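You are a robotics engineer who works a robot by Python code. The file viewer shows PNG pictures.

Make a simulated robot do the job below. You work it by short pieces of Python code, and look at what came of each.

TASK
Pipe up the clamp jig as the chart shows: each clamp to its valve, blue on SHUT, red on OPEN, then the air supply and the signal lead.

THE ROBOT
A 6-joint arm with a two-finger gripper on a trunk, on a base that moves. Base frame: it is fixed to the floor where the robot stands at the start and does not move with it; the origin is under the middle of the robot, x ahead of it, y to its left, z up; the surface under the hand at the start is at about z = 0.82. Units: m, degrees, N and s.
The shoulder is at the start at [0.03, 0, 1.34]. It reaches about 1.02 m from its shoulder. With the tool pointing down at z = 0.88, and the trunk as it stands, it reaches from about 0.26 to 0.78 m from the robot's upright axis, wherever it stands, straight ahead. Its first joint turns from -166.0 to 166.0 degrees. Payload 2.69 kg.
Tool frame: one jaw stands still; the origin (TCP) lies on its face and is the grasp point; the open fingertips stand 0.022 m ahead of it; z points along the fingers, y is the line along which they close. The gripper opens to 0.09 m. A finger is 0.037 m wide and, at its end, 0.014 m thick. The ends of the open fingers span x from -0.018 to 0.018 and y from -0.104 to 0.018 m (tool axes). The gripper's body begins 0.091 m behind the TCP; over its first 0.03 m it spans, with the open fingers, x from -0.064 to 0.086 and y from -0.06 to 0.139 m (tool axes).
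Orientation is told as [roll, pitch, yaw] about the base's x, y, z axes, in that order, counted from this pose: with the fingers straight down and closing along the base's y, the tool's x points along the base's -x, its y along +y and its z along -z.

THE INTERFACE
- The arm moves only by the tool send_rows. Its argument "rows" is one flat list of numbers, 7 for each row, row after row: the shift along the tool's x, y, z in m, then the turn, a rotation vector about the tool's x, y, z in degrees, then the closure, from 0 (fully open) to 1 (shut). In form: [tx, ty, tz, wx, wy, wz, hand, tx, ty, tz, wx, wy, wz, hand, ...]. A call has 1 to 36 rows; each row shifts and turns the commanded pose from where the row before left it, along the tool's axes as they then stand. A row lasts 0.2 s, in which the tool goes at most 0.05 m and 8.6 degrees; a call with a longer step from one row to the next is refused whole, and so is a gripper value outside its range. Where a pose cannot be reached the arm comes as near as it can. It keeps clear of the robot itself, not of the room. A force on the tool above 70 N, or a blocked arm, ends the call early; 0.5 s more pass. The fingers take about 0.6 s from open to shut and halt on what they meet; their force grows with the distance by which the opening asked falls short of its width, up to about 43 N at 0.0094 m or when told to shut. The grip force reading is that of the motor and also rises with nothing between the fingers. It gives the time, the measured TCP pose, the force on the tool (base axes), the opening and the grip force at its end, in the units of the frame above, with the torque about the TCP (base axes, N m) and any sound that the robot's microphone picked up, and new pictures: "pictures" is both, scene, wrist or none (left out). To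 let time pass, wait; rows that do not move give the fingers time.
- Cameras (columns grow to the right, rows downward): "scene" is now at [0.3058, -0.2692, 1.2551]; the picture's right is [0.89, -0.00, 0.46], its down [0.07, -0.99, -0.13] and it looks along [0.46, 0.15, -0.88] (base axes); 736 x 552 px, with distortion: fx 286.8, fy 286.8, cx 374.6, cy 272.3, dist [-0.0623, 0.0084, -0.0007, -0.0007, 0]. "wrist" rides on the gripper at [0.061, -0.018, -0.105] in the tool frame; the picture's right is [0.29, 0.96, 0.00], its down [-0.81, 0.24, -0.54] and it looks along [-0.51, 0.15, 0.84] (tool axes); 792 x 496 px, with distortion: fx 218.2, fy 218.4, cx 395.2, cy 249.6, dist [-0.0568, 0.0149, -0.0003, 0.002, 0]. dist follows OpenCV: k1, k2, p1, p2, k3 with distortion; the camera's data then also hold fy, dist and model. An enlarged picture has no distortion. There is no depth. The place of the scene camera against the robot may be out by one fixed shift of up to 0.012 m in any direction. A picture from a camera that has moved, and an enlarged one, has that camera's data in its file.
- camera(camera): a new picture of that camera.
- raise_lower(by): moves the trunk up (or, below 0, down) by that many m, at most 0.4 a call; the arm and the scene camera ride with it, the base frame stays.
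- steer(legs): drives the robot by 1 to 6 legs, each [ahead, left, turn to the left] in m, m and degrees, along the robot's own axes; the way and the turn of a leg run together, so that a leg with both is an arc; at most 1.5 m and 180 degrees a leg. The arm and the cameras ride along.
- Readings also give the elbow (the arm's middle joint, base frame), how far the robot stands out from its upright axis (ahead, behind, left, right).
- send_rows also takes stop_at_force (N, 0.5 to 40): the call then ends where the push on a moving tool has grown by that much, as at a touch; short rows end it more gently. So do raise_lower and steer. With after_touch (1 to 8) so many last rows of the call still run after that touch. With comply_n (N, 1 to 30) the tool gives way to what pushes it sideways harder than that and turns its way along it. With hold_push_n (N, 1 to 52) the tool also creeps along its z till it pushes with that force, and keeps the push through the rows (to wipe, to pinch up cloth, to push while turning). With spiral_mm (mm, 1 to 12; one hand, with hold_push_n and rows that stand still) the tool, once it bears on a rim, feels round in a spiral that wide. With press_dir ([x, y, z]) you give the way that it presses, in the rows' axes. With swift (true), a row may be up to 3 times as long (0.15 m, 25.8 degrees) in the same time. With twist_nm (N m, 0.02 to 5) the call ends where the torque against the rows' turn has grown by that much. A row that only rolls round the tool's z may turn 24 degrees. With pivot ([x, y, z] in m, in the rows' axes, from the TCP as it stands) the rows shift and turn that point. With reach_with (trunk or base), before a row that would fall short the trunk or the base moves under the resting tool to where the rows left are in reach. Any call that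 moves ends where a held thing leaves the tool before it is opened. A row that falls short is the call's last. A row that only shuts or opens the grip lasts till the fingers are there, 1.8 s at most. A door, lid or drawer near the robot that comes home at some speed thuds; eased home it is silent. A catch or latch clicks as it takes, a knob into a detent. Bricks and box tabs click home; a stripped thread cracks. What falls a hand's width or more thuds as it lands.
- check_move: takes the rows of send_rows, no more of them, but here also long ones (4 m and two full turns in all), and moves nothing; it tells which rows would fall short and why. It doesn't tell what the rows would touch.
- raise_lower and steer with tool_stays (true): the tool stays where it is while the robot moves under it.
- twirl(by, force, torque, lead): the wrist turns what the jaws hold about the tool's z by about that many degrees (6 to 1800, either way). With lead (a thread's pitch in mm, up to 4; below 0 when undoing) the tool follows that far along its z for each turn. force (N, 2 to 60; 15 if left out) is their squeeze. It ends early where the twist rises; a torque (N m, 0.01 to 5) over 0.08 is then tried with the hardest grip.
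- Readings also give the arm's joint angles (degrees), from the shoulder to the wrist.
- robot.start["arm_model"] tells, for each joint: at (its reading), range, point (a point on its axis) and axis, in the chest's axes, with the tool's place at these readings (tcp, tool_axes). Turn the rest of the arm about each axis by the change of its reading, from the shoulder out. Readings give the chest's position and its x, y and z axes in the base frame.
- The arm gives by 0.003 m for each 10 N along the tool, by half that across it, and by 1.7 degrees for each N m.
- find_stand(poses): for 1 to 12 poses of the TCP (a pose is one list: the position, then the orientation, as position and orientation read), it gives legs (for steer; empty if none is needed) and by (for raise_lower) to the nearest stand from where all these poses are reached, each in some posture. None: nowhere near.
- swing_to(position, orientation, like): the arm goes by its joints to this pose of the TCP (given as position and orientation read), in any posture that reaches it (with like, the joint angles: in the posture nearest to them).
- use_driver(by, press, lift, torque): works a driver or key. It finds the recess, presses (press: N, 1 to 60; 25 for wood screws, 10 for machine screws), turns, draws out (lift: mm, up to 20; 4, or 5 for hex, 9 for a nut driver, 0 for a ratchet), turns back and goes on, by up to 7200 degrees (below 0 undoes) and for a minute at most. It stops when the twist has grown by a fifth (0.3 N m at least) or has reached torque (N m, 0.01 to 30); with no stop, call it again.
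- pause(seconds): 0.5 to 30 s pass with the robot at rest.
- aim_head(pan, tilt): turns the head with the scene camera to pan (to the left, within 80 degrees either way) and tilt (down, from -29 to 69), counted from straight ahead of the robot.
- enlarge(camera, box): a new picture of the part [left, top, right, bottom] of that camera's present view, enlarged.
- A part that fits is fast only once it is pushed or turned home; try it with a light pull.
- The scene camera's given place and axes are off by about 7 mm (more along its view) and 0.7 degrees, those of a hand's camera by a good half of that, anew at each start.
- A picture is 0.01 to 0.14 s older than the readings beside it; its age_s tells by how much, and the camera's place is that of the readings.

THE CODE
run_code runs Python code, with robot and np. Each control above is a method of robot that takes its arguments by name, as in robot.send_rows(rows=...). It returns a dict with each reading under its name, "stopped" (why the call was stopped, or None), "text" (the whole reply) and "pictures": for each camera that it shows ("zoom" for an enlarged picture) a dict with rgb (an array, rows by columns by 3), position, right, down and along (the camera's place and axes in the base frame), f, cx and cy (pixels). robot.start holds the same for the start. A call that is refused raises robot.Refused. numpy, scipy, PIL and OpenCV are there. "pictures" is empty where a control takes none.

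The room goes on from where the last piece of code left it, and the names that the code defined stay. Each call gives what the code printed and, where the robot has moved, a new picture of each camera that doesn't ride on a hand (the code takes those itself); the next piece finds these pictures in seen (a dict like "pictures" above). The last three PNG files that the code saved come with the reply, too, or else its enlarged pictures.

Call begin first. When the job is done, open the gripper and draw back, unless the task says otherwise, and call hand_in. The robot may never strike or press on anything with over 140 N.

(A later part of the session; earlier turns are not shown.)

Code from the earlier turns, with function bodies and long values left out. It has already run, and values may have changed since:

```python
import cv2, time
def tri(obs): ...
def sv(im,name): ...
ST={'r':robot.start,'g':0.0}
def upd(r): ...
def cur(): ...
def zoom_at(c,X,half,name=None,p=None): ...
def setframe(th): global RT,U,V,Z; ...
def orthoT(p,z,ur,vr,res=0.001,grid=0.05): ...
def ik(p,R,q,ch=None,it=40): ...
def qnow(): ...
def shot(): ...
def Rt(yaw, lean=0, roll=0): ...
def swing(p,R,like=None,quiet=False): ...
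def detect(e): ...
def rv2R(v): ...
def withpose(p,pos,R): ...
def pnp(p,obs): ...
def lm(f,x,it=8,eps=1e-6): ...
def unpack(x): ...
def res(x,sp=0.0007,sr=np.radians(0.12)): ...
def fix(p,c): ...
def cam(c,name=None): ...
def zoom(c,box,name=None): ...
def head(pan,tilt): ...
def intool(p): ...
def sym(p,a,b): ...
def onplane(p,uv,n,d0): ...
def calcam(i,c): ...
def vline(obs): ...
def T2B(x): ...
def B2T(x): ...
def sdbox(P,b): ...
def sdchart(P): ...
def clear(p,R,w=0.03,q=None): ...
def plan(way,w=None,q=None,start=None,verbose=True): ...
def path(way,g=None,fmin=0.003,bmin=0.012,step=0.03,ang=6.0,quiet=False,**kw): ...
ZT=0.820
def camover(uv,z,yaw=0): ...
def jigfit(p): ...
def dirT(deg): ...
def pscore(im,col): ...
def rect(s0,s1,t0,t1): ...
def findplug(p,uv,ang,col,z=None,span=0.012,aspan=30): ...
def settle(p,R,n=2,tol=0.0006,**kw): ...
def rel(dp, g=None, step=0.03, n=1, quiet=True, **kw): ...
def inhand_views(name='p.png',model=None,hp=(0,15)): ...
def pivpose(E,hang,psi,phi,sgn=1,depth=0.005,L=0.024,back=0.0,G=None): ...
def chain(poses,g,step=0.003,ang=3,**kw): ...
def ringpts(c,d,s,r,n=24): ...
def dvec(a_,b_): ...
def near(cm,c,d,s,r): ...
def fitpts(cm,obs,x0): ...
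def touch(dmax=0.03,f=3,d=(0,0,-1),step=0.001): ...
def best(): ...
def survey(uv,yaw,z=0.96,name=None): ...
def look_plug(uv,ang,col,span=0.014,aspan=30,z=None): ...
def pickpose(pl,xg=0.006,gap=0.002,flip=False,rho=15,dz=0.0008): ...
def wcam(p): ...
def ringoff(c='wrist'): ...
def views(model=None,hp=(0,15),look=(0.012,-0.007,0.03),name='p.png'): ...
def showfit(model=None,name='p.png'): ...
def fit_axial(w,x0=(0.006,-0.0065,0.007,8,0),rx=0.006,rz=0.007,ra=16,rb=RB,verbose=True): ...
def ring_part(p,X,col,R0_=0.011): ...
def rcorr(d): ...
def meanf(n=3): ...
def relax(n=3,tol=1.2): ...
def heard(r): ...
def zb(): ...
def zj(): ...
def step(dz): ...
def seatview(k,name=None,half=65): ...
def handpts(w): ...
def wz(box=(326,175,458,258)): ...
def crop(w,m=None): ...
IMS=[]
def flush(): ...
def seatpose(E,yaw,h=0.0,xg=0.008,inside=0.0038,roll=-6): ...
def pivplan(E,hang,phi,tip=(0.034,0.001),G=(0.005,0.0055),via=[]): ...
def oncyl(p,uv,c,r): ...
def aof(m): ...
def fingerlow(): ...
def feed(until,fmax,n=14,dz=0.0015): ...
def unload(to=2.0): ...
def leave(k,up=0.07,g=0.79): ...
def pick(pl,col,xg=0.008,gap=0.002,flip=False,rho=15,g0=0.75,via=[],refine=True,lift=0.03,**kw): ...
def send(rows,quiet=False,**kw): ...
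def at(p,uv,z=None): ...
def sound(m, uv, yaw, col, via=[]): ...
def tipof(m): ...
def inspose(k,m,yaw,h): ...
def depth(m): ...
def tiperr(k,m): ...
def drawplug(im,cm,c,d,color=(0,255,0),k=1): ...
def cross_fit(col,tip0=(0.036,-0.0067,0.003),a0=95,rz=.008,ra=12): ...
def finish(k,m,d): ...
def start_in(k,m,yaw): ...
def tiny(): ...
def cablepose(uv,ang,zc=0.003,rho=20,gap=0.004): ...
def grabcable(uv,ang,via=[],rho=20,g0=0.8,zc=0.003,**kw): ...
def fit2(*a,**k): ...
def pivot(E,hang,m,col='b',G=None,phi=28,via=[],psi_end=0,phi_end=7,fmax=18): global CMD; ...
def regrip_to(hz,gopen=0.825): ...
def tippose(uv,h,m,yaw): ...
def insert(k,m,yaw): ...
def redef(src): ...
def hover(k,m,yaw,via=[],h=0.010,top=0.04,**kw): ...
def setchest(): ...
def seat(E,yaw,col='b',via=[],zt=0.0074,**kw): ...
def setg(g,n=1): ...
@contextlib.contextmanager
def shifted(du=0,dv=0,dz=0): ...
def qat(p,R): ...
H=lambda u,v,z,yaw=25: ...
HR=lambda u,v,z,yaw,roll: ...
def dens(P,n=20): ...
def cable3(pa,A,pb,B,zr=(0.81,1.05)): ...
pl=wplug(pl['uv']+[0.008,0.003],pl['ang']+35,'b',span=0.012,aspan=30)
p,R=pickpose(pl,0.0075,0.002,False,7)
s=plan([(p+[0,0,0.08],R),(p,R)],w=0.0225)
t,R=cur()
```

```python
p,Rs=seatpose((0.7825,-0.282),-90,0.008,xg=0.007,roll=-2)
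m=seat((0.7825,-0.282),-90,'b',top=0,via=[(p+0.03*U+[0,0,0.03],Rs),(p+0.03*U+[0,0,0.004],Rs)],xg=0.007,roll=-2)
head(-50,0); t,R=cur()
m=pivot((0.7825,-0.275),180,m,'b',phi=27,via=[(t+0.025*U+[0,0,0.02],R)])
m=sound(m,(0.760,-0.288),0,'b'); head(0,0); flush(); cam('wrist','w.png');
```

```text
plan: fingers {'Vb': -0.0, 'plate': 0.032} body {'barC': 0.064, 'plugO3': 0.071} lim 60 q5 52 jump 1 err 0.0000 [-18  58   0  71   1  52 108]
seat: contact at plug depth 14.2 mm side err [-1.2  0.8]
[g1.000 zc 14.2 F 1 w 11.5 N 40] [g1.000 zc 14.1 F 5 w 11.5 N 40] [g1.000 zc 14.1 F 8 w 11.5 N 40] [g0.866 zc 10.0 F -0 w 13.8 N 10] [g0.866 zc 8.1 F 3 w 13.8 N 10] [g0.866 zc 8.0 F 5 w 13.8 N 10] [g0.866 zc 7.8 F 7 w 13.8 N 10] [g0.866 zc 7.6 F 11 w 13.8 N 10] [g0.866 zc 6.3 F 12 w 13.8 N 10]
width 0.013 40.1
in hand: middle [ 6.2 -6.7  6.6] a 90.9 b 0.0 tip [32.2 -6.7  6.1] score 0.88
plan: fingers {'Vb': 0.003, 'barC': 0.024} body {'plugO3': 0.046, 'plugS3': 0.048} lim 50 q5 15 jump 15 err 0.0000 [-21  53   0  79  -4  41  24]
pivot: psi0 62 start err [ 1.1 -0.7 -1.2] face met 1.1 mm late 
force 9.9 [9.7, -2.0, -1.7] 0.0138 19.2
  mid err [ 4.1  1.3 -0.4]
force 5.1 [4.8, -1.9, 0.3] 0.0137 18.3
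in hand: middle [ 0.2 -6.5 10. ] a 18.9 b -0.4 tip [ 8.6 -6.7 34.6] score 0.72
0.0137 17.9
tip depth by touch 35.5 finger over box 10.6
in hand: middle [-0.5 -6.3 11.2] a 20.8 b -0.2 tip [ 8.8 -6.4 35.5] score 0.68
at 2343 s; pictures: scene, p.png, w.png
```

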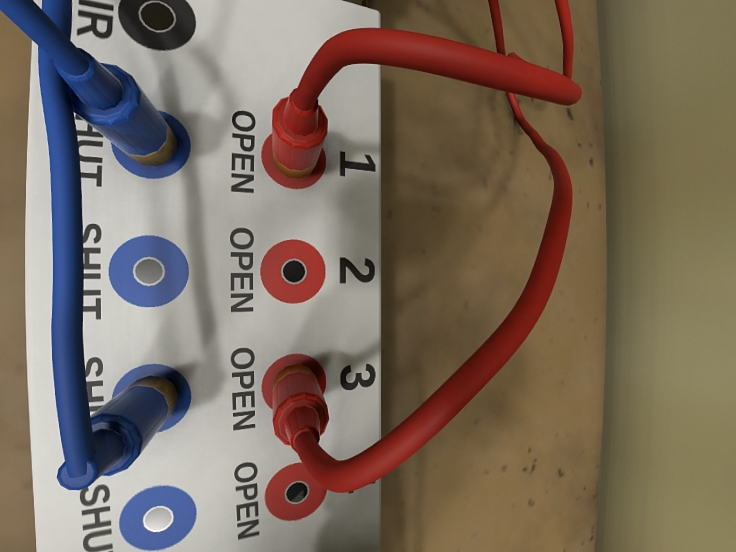

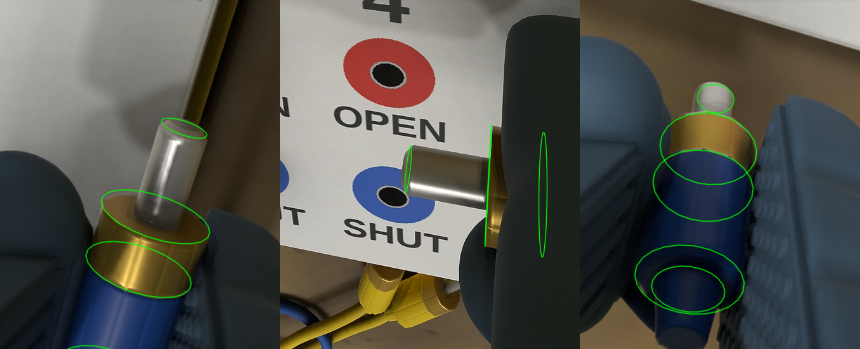

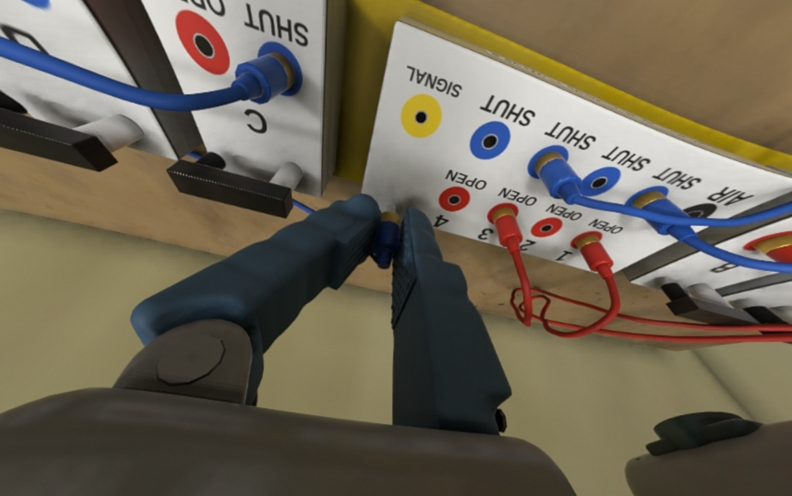

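```python
t,R=cur()
path([(t+[0,0,0.06]+0.02*U,R),(T2B((0.82,-0.35,0.99)),Rt(0,10)),(T2B((0.82,-0.56,1.0)),Rt(0,10)),(T2B((0.73,-0.57,1.13)),Rt(0,0)),(T2B((0.66,-0.45,1.22)),Rt(0,0)),(T2B((0.55,-0.22,1.18)),Rt(0,0))],step=0.015,ang=5)
print(ST['r']['force'])
for yaw in (-20,0,20,40,60):
    q=plan([tippose((0.68,-0.245),0.15,m,yaw)],verbose=False)['q']
    print(yaw,end=' '); plan([inspose('S4',m,yaw,-0.009)],start=inspose('S4',m,yaw,0.15),q=q,w=0.019)
cam('wrist','w.png');
```

```text
plan: fingers {'barC': 0.035, 'Vb': 0.036} body {'plugO3': 0.072, 'plugO1': 0.073} lim 43 q5 23 jump 4 err 0.0000 [-35  13   0 101   0  65  36]
clock: 2358.3 | position: [0.4871, -0.338, 1.1815] | orientation: [0.4, -0.1, -12.8] | force: [0.8, -0.4, 0.1] | wrist_torque: [0.0, 0.03, -0.01] | width: 0.0132 | gripper_force: 42.0 | joint angles: [-35.4, 13.3, 0.0, 101.4, 0.2, 64.8, 36.0] | joints allow a turn about the tool's z of: [130.0, -200.0] | stops so far: 1, the hardest at 102 N
[0.8, -0.4, 0.1]
-20 plan: fingers {'Vb': 0.001, 'plugS3': 0.009} body {'plugS1': 0.031, 'plugO1': 0.036} lim 46 q5 26 jump 4 err 0.0000 [-32  46   0 100 -39  26  86]
0 plan: fingers {'Vb': 0.001, 'plugS3': 0.012} body {'plugS1': 0.035, 'chart': 0.051} lim 42 q5 16 jump 4 err 0.0000 [-29  44   0 105 -37  16  65]
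20 plan: fingers {'Vb': 0.001, 'plugS3': 0.009} body {'chart': 0.033, 'plugS1': 0.059} lim 40 q5 10 jump 4 err 0.0000 [-26  43   0 107 -12  10  19]
40 plan: fingers {'Vb': 0.001, 'plugS3': 0.007} body {'chart': 0.033, 'plugCS': 0.082} lim 40 q5 12 jump 4 err 0.0000 [-23  43   0 107  31  12 -46]
60 plan: fingers {'Vb': 0.001, 'plugS3': 0.008} body {'chart': 0.048, 'plugCS': 0.061} lim 42 q5 20 jump 4 err 0.0000 [-20  44   0 104  42  20 -77]
at 2358 s; pictures: scene, w.png
```

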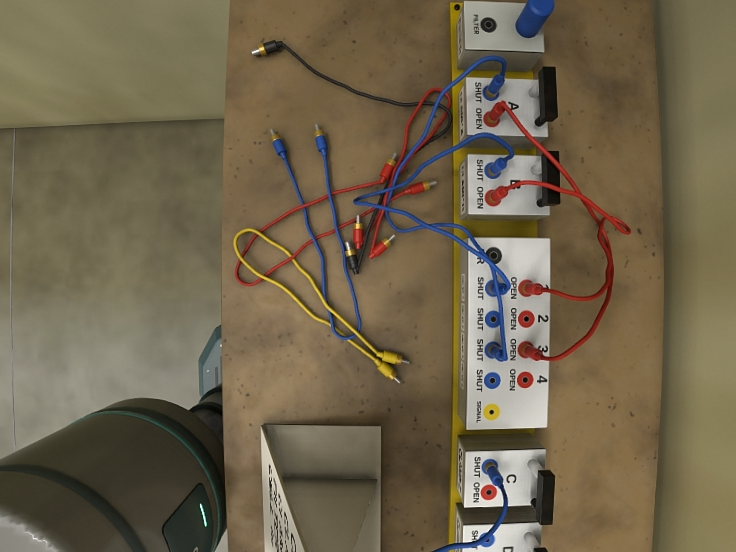

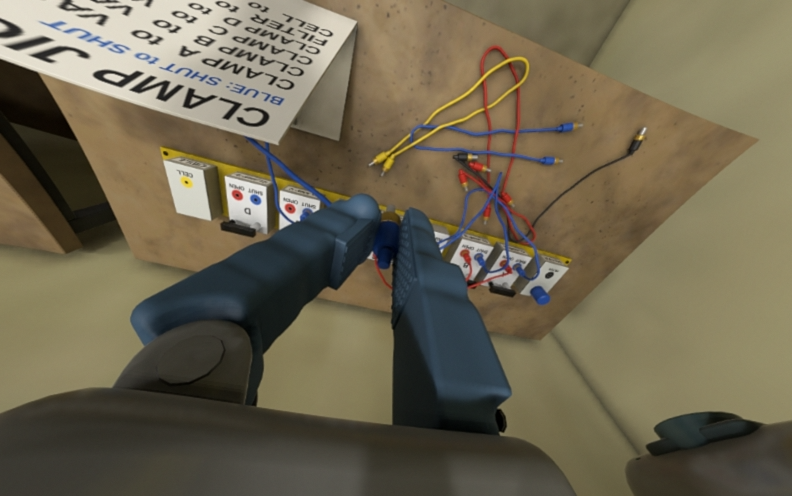

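```python
path([(T2B((0.53,-0.08,1.08)),Rt(-15,5)),(T2B((0.56,-0.06,1.02)),Rt(-15,10)),tippose((0.62,-0.20),0.10,m,-15),tippose((0.70,-0.245),0.075,m,-15)],step=0.015,ang=4)
cam('wrist','w.png');
```

```text
plan: fingers {'plugS3': 0.053, 'plugO3': 0.068} body {'chart': 0.077, 'plugS1': 0.115} lim 38 q5 30 jump 3 err 0.0000 [-31  36   0 102 -30  30  72]
clock: 2365.6 | position: [0.6284, -0.3842, 0.9843] | orientation: [-0.1, -21.0, -27.8] | force: [0.2, -0.2, 0.1] | wrist_torque: [0.02, -0.02, 0.01] | width: 0.0132 | gripper_force: 43.4 | joint angles: [-32.1, 35.7, 0.0, 102.5, -31.1, 30.9, 73.2] | joints allow a turn about the tool's z of: [100.0, -240.0] | stops so far: 1, the hardest at 102 N
at 2366 s; pictures: scene, w.png
```

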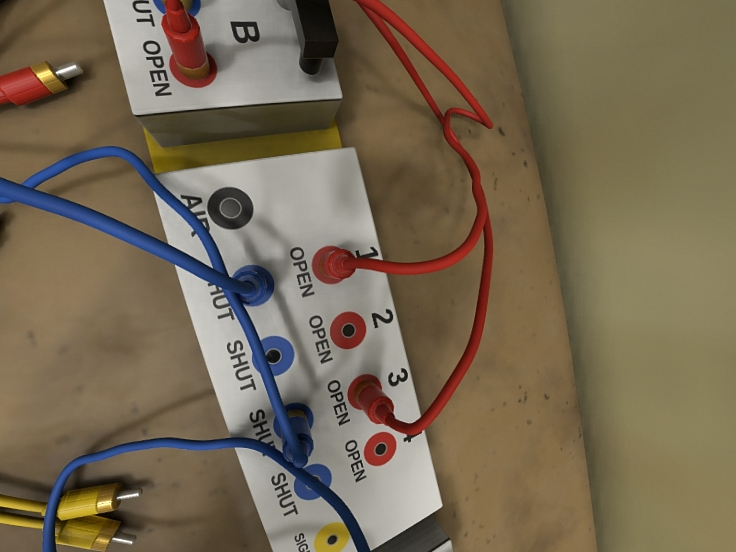

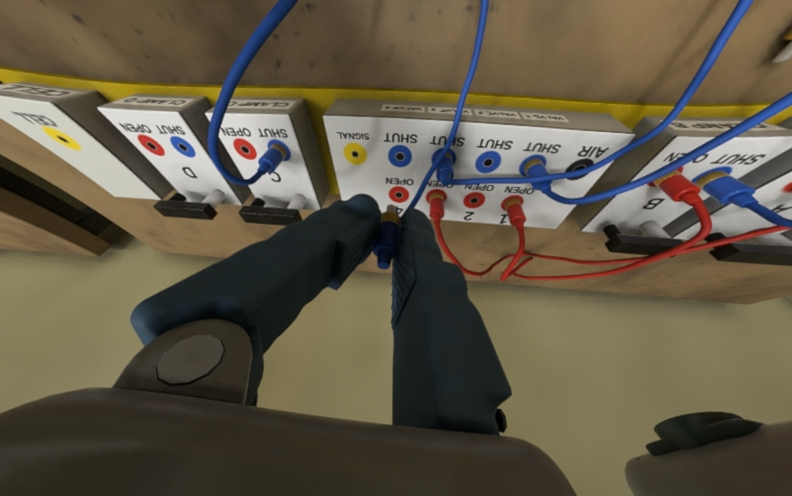

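```python
for yaw in (80,100,120,140,160,180):
    s0=plan([tippose((0.70,-0.245),0.13,m,20),tippose((0.70,-0.245),0.13,m,yaw)],verbose=False)
    print(yaw,'%.3f'%s0['chart'],end=' '); plan([inspose('S4',m,yaw,-0.009)],start=inspose('S4',m,yaw,0.13),q=s0['q'],w=0.019)
```

```text
80 0.051 plan: fingers {'Vb': 0.001, 'plugS3': 0.013} body {'chart': 0.011, 'plugCS': 0.052} lim 47 q5 30 jump 2 err 0.0000 [-18  46   0 100  39  30 -95]
100 0.027 plan: fingers {'Vb': 0.001, 'plugS3': 0.018} body {'chart': 0.009, 'barC': 0.048} lim 53 q5 40 jump 2 err 0.0000 [ -17   48    0   94   33   40 -109]
120 0.027 plan: fingers {'Vb': 0.001, 'plugS3': 0.011} body {'chart': 0.033, 'barC': 0.048} lim 50 q5 50 jump 2 err 0.0000 [ -17   51    0   87   27   50 -122]
140 0.029 plan: fingers {'Vb': 0.001, 'plugS3': 0.004} body {'plugCS': 0.047, 'barC': 0.06} lim 37 q5 59 jump 2 err 0.0000 [ -17   55    0   79   21   59 -135]
160 0.030 plan: fingers {'plugS3': -0.002, 'Vb': 0.001} body {'plugCS': 0.031, 'barC': 0.052} lim 24 q5 66 jump 2 err 0.0000 [ -19   58    0   73   14   66 -148]
180 0.031 plan: fingers {'plugS3': -0.004, 'Vb': 0.001} body {'barC': 0.028, 'plugCS': 0.035} lim 10 q5 72 jump 2 err 0.0000 [ -21   60    0   67    8   72 -162]
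at 2366 s; pictures: none, as the robot has not moved
```

```python
path([tippose((0.70,-0.21),0.13,m,-15),tippose((0.70,-0.20),0.14,m,60),tippose((0.70,-0.20),0.14,m,128),tippose((0.705,-0.245),0.06,m,128)],step=0.012,ang=5)
cam('wrist','w.png');
```

```text
plan: fingers {'plugS3': 0.052, 'plugO3': 0.055} body {'chart': 0.049, 'barC': 0.117} lim 44 q5 27 jump 9 err 0.0000 [ -17   47    0   84   23   59 -124]
clock: 2375.0 | position: [0.6294, -0.401, 0.966] | orientation: [0.0, -20.9, 115.6] | force: [-0.4, -0.3, 0.9] | wrist_torque: [0.01, 0.0, 0.01] | width: 0.0132 | gripper_force: 42.9 | joint angles: [-17.1, 46.4, 0.0, 84.4, 23.0, 58.8, -124.4] | joints allow a turn about the tool's z of: [290.0, -40.0] | stops so far: 1, the hardest at 102 N
at 2375 s; pictures: scene, w.png
```

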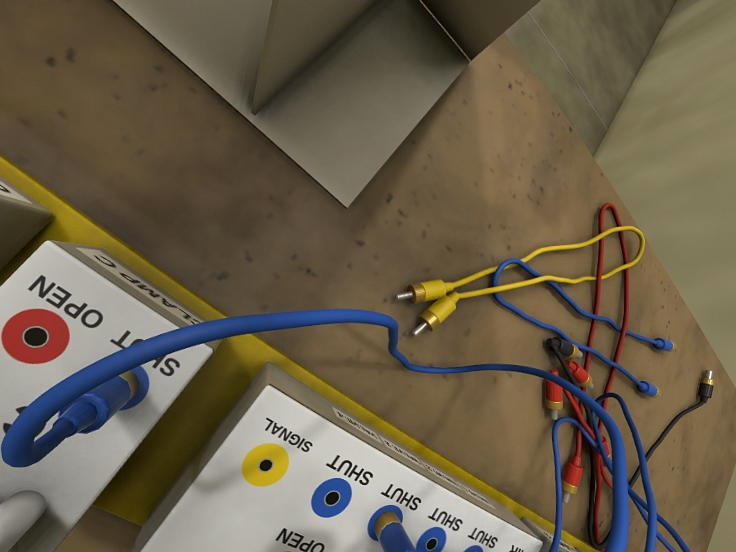

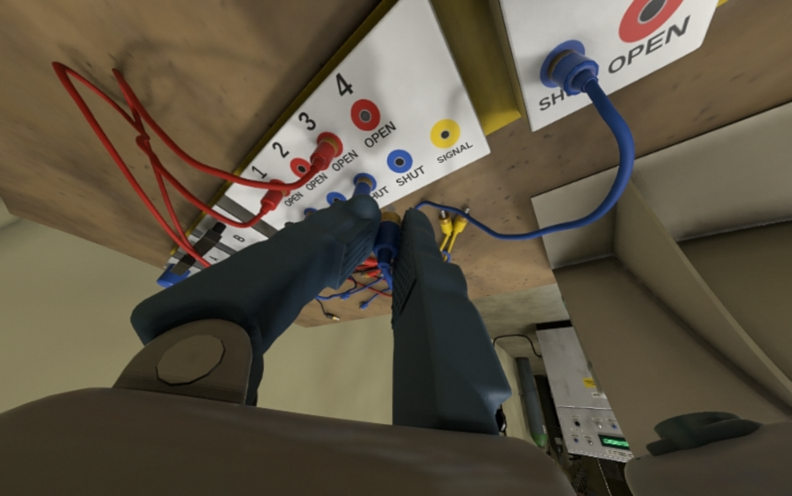

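```python
m,e=hover('S4',m,128); flush(); cam('wrist','w.png');
```

```text
plan: fingers {'Vb': 0.004, 'plugS3': 0.008} body {'chart': 0.046, 'barC': 0.054} lim 45 q5 54 jump 1 err 0.0001 [ -17   52    0   84   24   54 -127]
in hand: middle [-0.  -6.4 10.9] a 19.0 b -0.2 tip [ 8.5 -6.5 35.5] score 0.76
to socket (u,v,z) mm [-2.   0.2 -9.3] r 11.0 n 63
at 2377 s; pictures: scene, p.png, w.png
```

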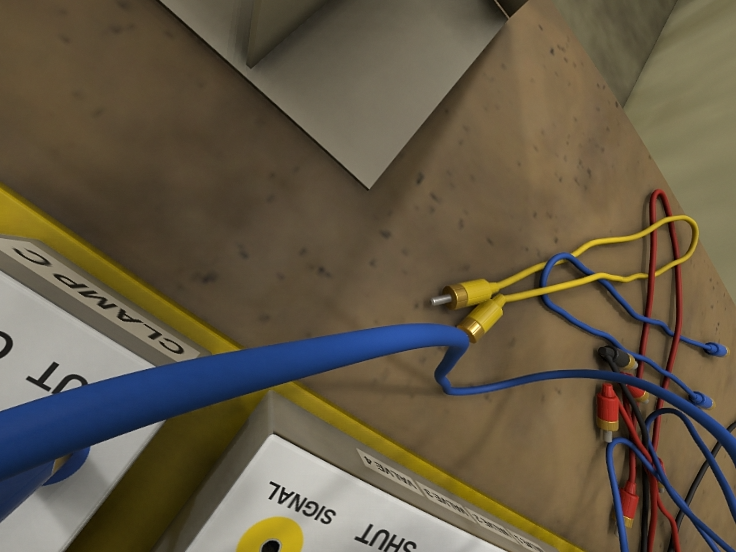

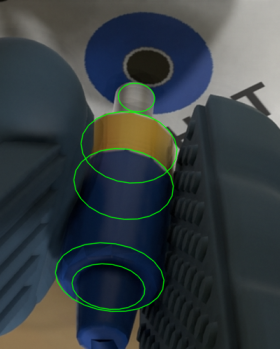

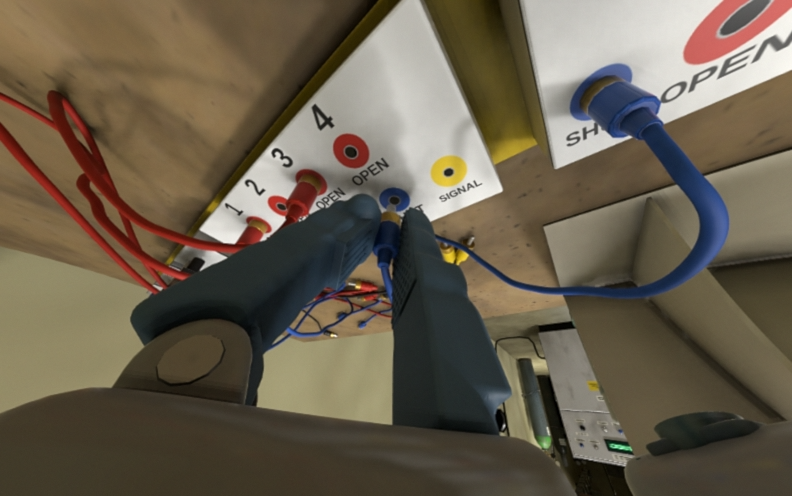

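```python
insert('S4',m,128); flush()
```

```text
to socket (u,v,z) mm [-0.5  0.6 -5.9] r 11.0 n 52
to socket (u,v,z) mm [ 0.6 -0.5 -3.3] r 11.0 n 51
to socket (u,v,z) mm [ 0.1 -0.5 -3.5] r 11.0 n 48
39.5:-0(0) 36.6:-0(0) 36.3:-0(0) 33.6:-0(0) 34.8:1(2) 32.9:3(3) 31.0:3(2) 29.6:3(3) 27.4:5(1) 27.2:6(2) 26.7:8(0) []
depth 9.6 finger over box 0.9
regrip at 32.1 0.0131
32.1:4(2) 32.1:6(1) 31.5:9(1) 32.0:11(1) 29.8:9(2) 28.7:9(1)* 28.7:11(2) 28.7:16(2) 28.6:18(1) 28.6:23(4) ['heard: snap']
28.6:24(3) []
finger over box 2.8
S4 snap
at 2416 s; pictures: scene, p.png
```

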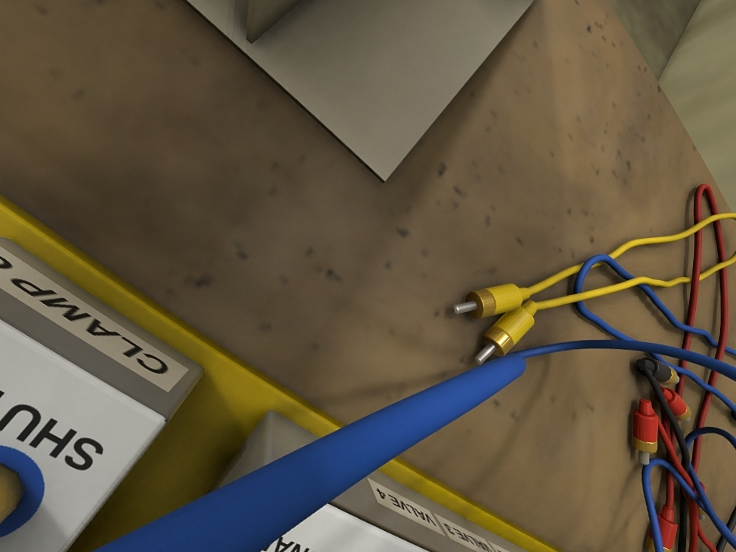

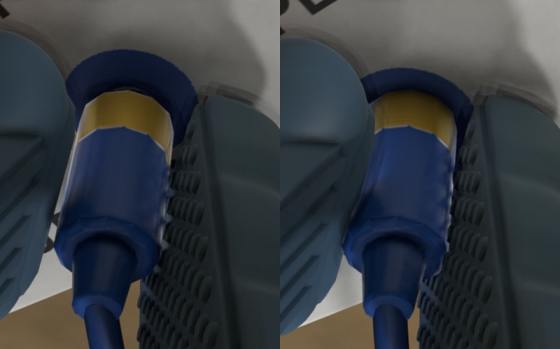

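```python
leave('S4',up=0.13)
path([(T2B((0.69,-0.16,1.10)),Rt(100))],step=0.02,ang=5)
r=upd(robot.steer(legs=[[-0.02,0.45,0]],tool_stays=True)); print(r['stopped']); setchest()
p,R=camover((0.53,0.0),1.04,90); path([(p,R)],step=0.02)
S=cam('scene'); sv(orthoT(S,ZT+0.004,(0.32,0.72),(-0.33,0.33),0.0006),'p.png')
z1=zoom_at('scene',T2B((0.575,0.03,ZT)),130,'z.png',S)
```

```text
force [0.1, -1.6, 0.6]
plan: fingers {'plugS4': 0.105, 'plugS3': 0.112} body {'chart': 0.044, 'plugCS': 0.192} lim 48 q5 61 jump 7 err 0.0000 [-32  38   0  75   0  67 -67]
clock: 2423.2 | position: [0.639, -0.3079, 1.098] | orientation: [0.2, -0.1, 87.3] | force: [-0.5, 0.3, 0.4] | wrist_torque: [0.01, 0.02, -0.01] | width: 0.0193 | gripper_force: 0.2 | joint angles: [-32.6, 38.0, 0.0, 75.2, 0.2, 66.6, -66.9] | joints allow a turn about the tool's z of: [240.0, -100.0] | stops so far: 1, the hardest at 102 N
None
base [ 0.095 -0.063] -12.0
plan: fingers {'plugBO': 0.12, 'plugBS': 0.121} body {'chart': 0.155, 'plugBO': 0.223} lim 42 q5 48 jump 2 err 0.0000 [ -6  27   0 105   0  48 -83]
clock: 2435.1 | position: [0.6306, -0.1416, 1.0396] | orientation: [-0.1, 0.1, 77.4] | force: [0.2, 0.2, 0.0] | wrist_torque: [0.01, 0.0, 0.04] | width: 0.0193 | gripper_force: 0.0 | joint angles: [-6.3, 26.3, 0.0, 105.5, -0.1, 48.0, -83.1] | joints allow a turn about the tool's z of: [250.0, -90.0] | stops so far: 1, the hardest at 102 N
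at 2435 s; pictures: scene, p.png, z.png
```

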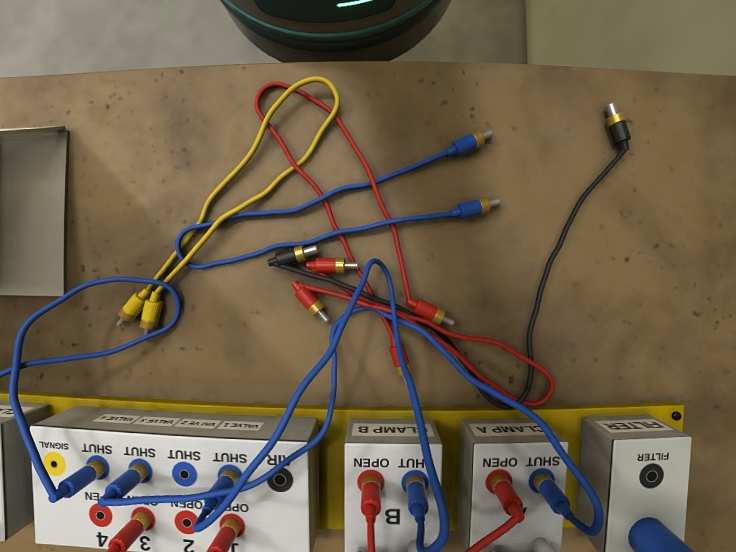

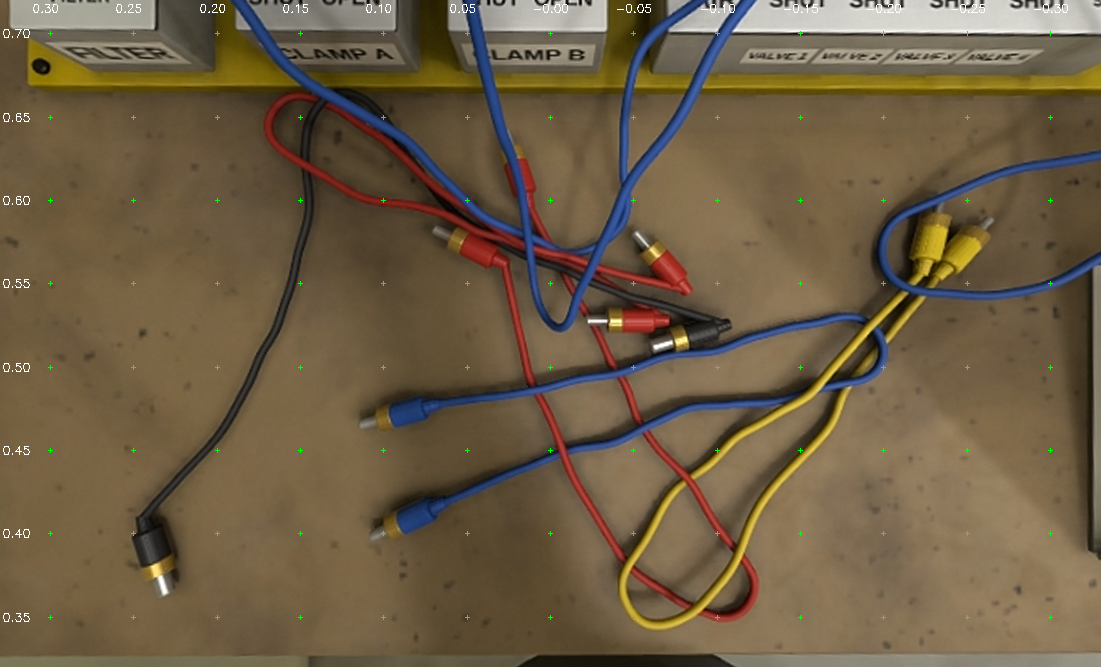

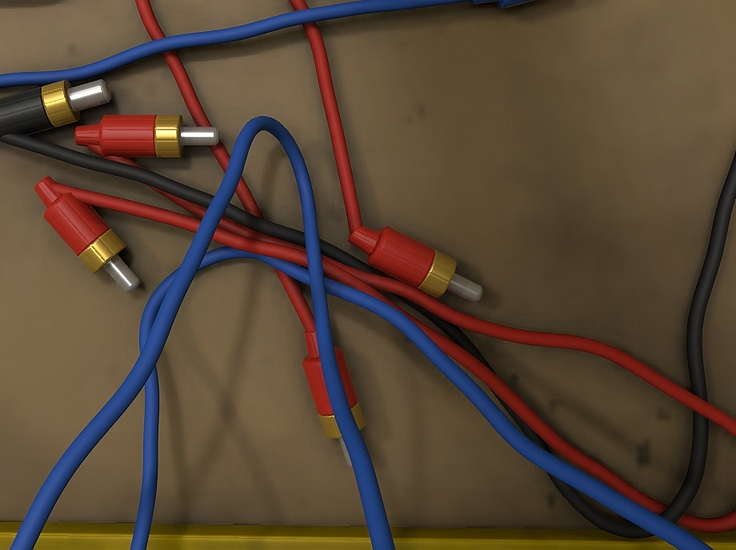

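```python
p,R=camover((0.42,0.22),0.98,60); path([(p,R)],step=0.02)
pl=look_plug((0.388,0.237),-168,'k',span=0.01,aspan=20); print({k:v for k,v in pl.items() if k!='im'}); sv(pl['im'],'p.png')
p,R=pickpose(pl,0.008,0.002,False,12); s=plan([(p+[0,0,0.08],R),(p,R)],w=0.0225)
```

```text
plan: fingers {'plugBS': 0.115, 'plugBO': 0.117} body {'chest': 0.197, 'table': 0.204} lim 27 q5 34 jump 4 err 0.0000 [-29  25   0 120   0  34 -31]
clock: 2437.6 | position: [0.5438, 0.0439, 0.9797] | orientation: [0.0, 0.0, 47.3] | force: [0.1, 1.2, -0.5] | wrist_torque: [-0.01, -0.01, 0.01] | width: 0.0193 | gripper_force: 0.0 | joint angles: [-28.8, 24.8, 0.0, 120.7, 0.1, 34.3, -30.6] | joints allow a turn about the tool's z of: [200.0, -140.0] | stops so far: 1, the hardest at 102 N
{'uv': array([0.391 , 0.2327]), 'ang': -160.7803939109471, 'score': np.float64(0.7555214166641235), 'z': 0.828}
plan: fingers {'table': 0.002, 'chest': 0.142} body {'chest': 0.088, 'table': 0.089} lim 14 q5 12 jump 8 err 0.0000 [-41  40   0 132  73  12 -50]
at 2438 s; pictures: scene, p.png
```

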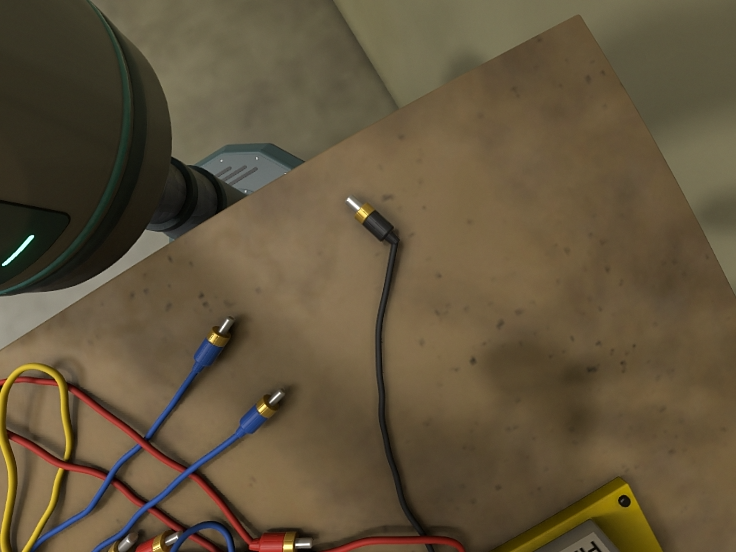

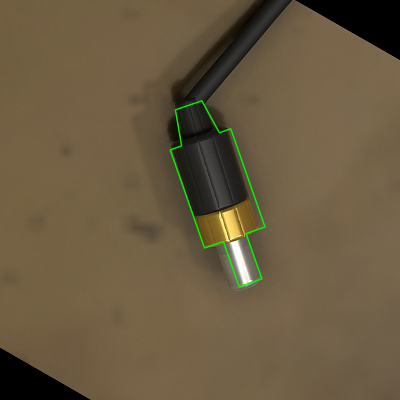

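```python
r=upd(robot.steer(legs=[[-0.05,0.05,0]],tool_stays=True)); setchest()
pl=look_plug(pl['uv'],-166,'k',span=0.004,aspan=0); pl['ang']=-165; print({k:v for k,v in pl.items() if k!='im'})
pick(pl,'k',xg=0.005,rho=12)
t,R=cur()
path([(t+[0,0,0.04],Rt(15,0,6)),(T2B((0.38,0.30,0.97)),Rt(0)),(T2B((0.38,0.36,1.05)),Rt(-10))],step=0.01,ang=3,stop_at_force=5)
print(ST['r']['force']); head(-20,30); flush(); cam('wrist','w.png');
```

```text
base [ 0.042 -0.016] -11.9
{'uv': array([0.3921, 0.2327]), 'ang': -165, 'score': np.float64(0.7598219513893127), 'z': 0.828}
plan: fingers {'table': 0.002, 'chest': 0.171} body {'table': 0.089, 'chest': 0.108} lim 16 q5 13 jump 7 err 0.0000 [-30  40   0 131  65  13 -48]
wrist re-find: side 2.8 along 0.3 ang -1.3 score 0.57
touch height over the bench -0.0002
width 0.0118 0.0118 35.8
plan: fingers {'table': 0.044, 'chest': 0.172} body {'lwall': 0.066, 'chest': 0.122} lim 16 q5 15 jump 12 err 0.0000 [-50  21   0 113   0  46  60]
clock: 2460.0 | position: [0.4491, 0.2675, 1.0496] | orientation: [0.0, 0.0, -22.8] | force: [-0.1, 0.2, 0.3] | wrist_torque: [0.0, -0.01, 0.02] | width: 0.0118 | gripper_force: 35.6 | joint angles: [-50.0, 20.6, 0.0, 113.2, 0.0, 46.0, 60.8] | joints allow a turn about the tool's z of: [110.0, -230.0] | stops so far: 1, the hardest at 102 N
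[-0.1, 0.2, 0.3]
at 2461 s; pictures: scene, p.png, w.png
```

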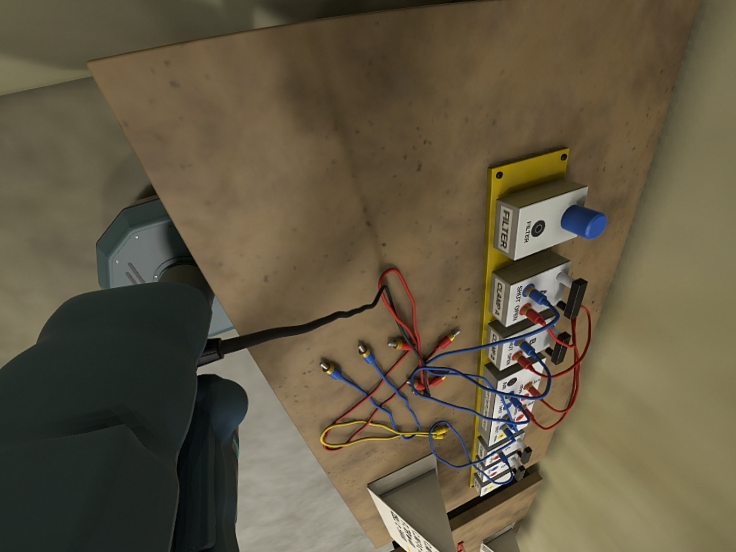

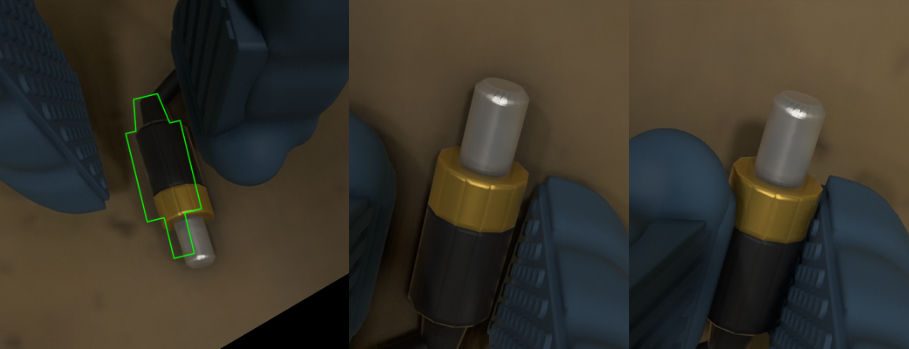

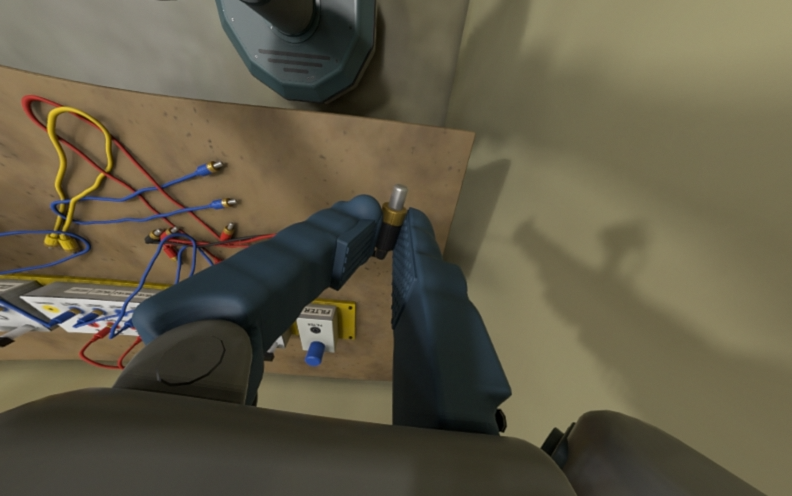

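```python
r=upd(robot.raise_lower(by=0.16,stop_at_force=4)); print(r['stopped'],B2T(r['position']),r['force'])
S=cam('scene'); zoom_at('scene',T2B((0.53,0.10,ZT)),130,'z.png',S);
```

```text
None [0.3814 0.3602 1.2101] [0.9, 0.0, -0.3]
at 2472 s; pictures: scene, z.png
```

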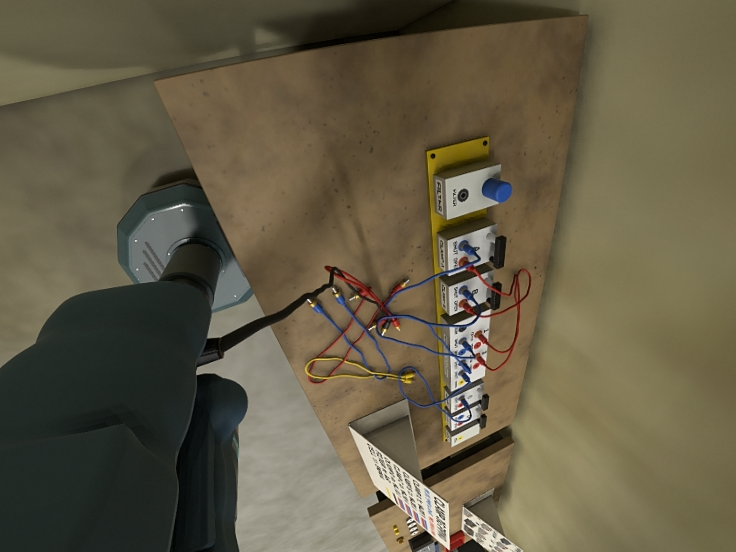

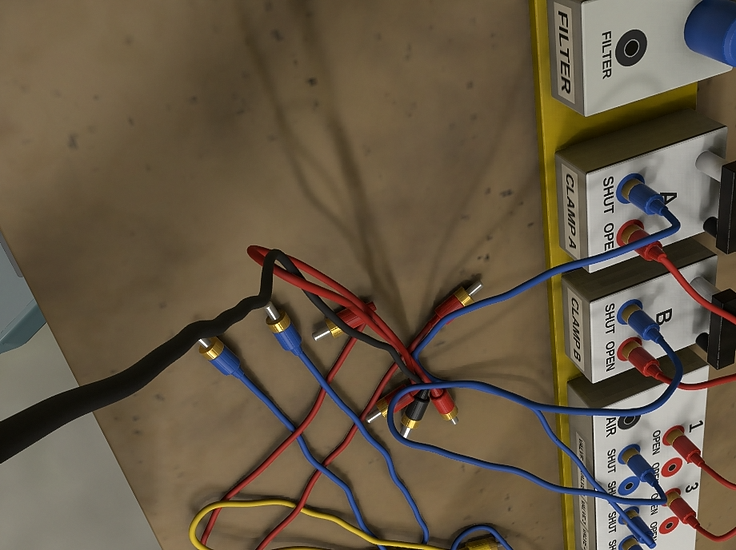

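```python
path([(T2B((0.52,0.38,1.22)),Rt(-10))],step=0.008,stop_at_force=4)
r=upd(robot.raise_lower(by=0.14,stop_at_force=4)); print(r['stopped'],B2T(r['position']),r['force'])
S=cam('scene'); zoom_at('scene',T2B((0.53,0.15,ZT)),110,'z.png',S);
```

```text
plan: fingers {'lwall': 0.16, 'chest': 0.364} body {'lwall': 0.046, 'chest': 0.434} lim 36 q5 47 jump 3 err 0.0000 [-40  33   0  90   0  57  51]
clock: 2483.0 | position: [0.5881, 0.2562, 1.2196] | orientation: [-0.1, -0.2, -22.8] | force: [0.1, 0.2, 0.9] | wrist_torque: [0.0, -0.01, -0.03] | width: 0.0118 | gripper_force: 35.9 | joint angles: [-40.8, 32.4, 0.0, 91.0, -0.4, 56.2, 51.9] | joints allow a turn about the tool's z of: [120.0, -220.0] | stops so far: 1, the hardest at 102 N
None [0.5172 0.3785 1.36  ] [-0.4, -0.3, -1.0]
at 2493 s; pictures: scene, z.png
```

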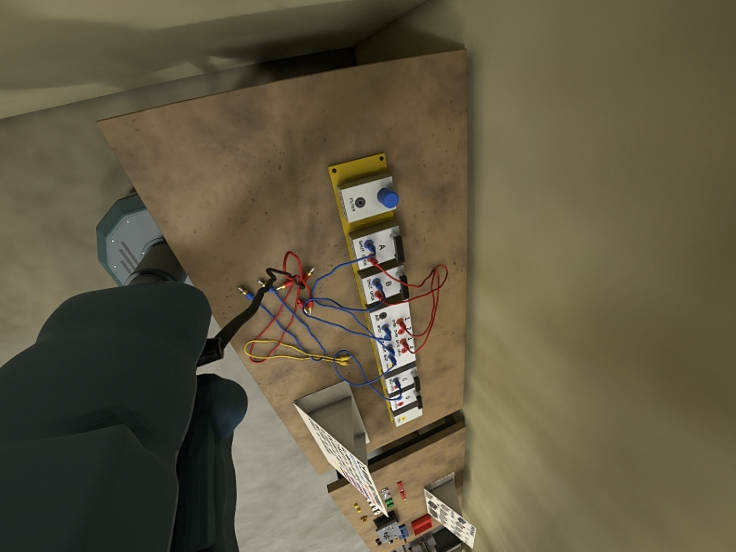

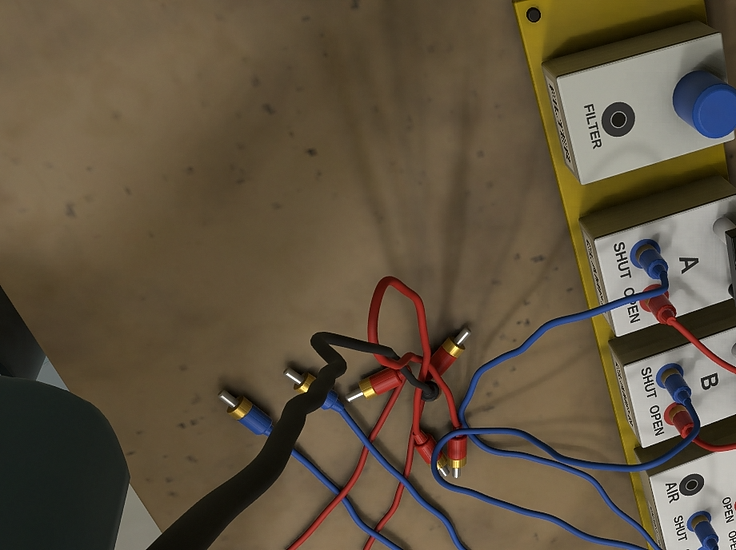

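```python
t,R=cur(); path([(t+[0,0,0.09],R)],step=0.004,stop_at_force=4); robot.pause(seconds=1.5); print(ST['r']['force'])
S=cam('scene'); zoom_at('scene',T2B((0.53,0.18,ZT+0.05)),110,'z.png',S); cam('wrist','w.png');
```

```text
plan: fingers {'lwall': 0.161, 'wall': 0.479} body {'lwall': 0.047, 'wall': 0.44} lim 48 q5 58 jump 2 err 0.0000 [-40  28   0  85   0  67  51]
clock: 2497.9 | position: [0.5886, 0.2579, 1.4516] | orientation: [-0.1, -0.2, -22.8] | force: [-0.6, -0.5, -0.6] | wrist_torque: [0.02, -0.02, 0.0] | width: 0.0118 | gripper_force: 36.1 | joint angles: [-41.0, 27.8, 0.0, 84.4, -0.4, 67.5, 51.9] | joints allow a turn about the tool's z of: [120.0, -220.0] | stops so far: 1, the hardest at 102 N
[-0.6, -0.5, -0.6]
at 2500 s; pictures: scene, z.png, w.png
```

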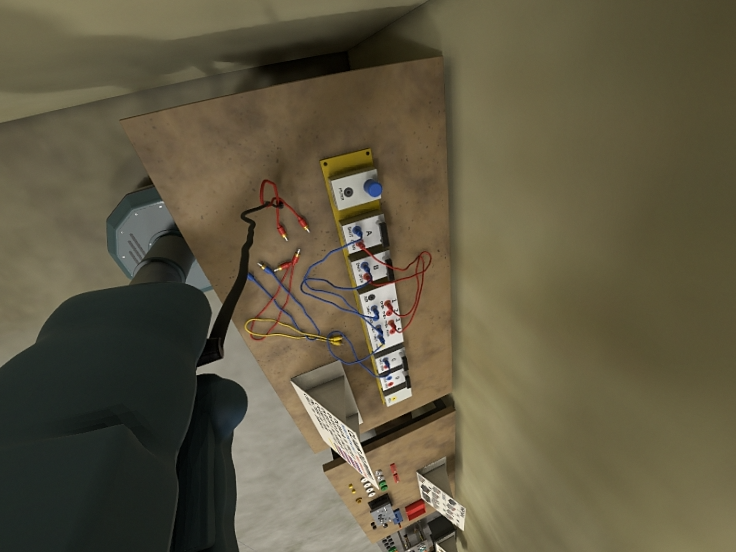

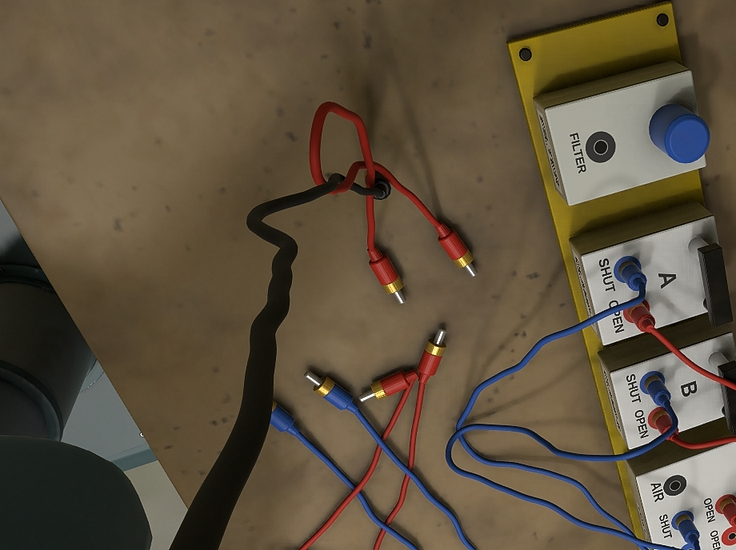

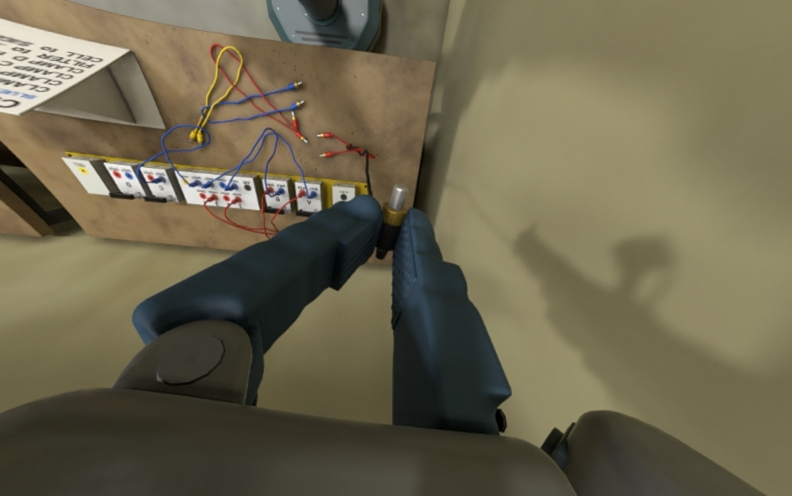

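```python
z1=zoom('scene',[230,165,330,240]); z2=zoom('wrist',[305,120,395,176])
sv(np.hstack([z1['rgb'][:496],z2['rgb'][:496]]),'p.png')
W=wcam(cam('wrist')); X,e=tri([(S,(280,203)),(W,(352,148))]); print(B2T(X),e)
```

```text
[0.5516 0.2596 0.9019] [array([-1.3, -1.1]), array([-1. ,  0.6])]
at 2500 s; pictures: p.png
```

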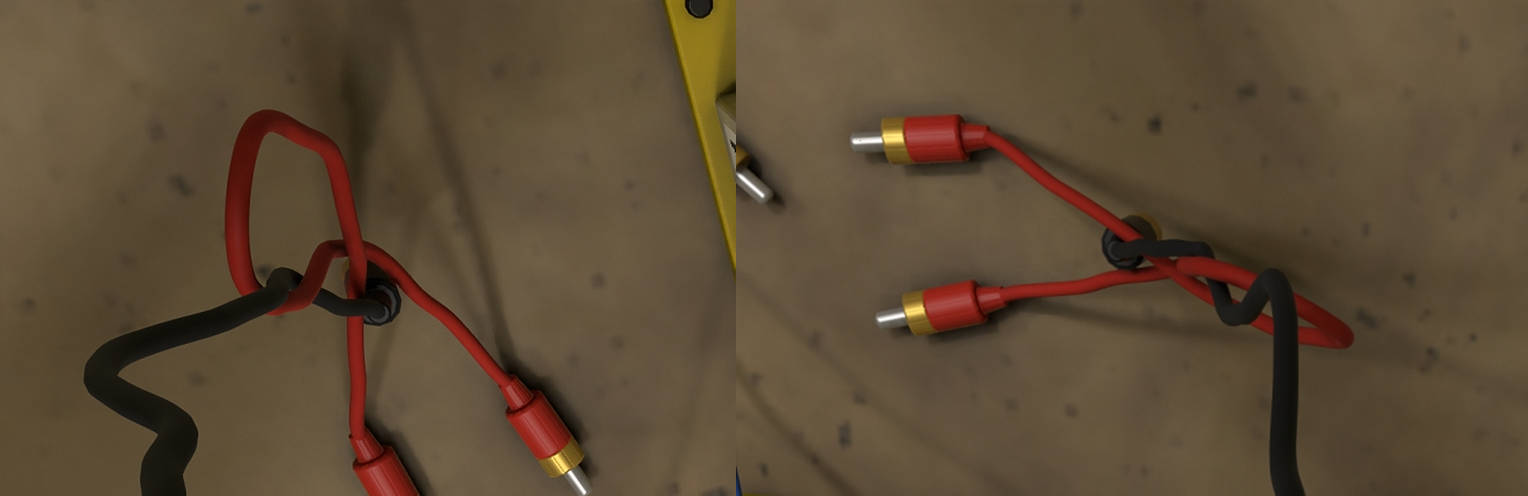

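```python
def jiggle(amp=0.03,n=5,d=Z):
    _,R=cur(); v=list(R.T@(amp*np.array(d))); g=ST['g']; rows=[]
    for i in range(n): rows+=[v+[0,0,0,g],[-x for x in v]+[0,0,0,g]]
    return send(rows,quiet=True)
rel([0,0,0.04],step=0.005); jiggle(0.04,5); robot.pause(seconds=1.5)
S=cam('scene'); z1=zoom_at('scene',T2B((0.54,0.29,0.92)),60,None,S); W=wcam(cam('wrist')); z2=zoom_at('wrist',T2B((0.54,0.29,0.92)),55,None,W)
sv(np.hstack([z1['rgb'][:496],z2['rgb'][:496]]),'p.png')
```

```text
at 2507 s; pictures: scene, p.png
```

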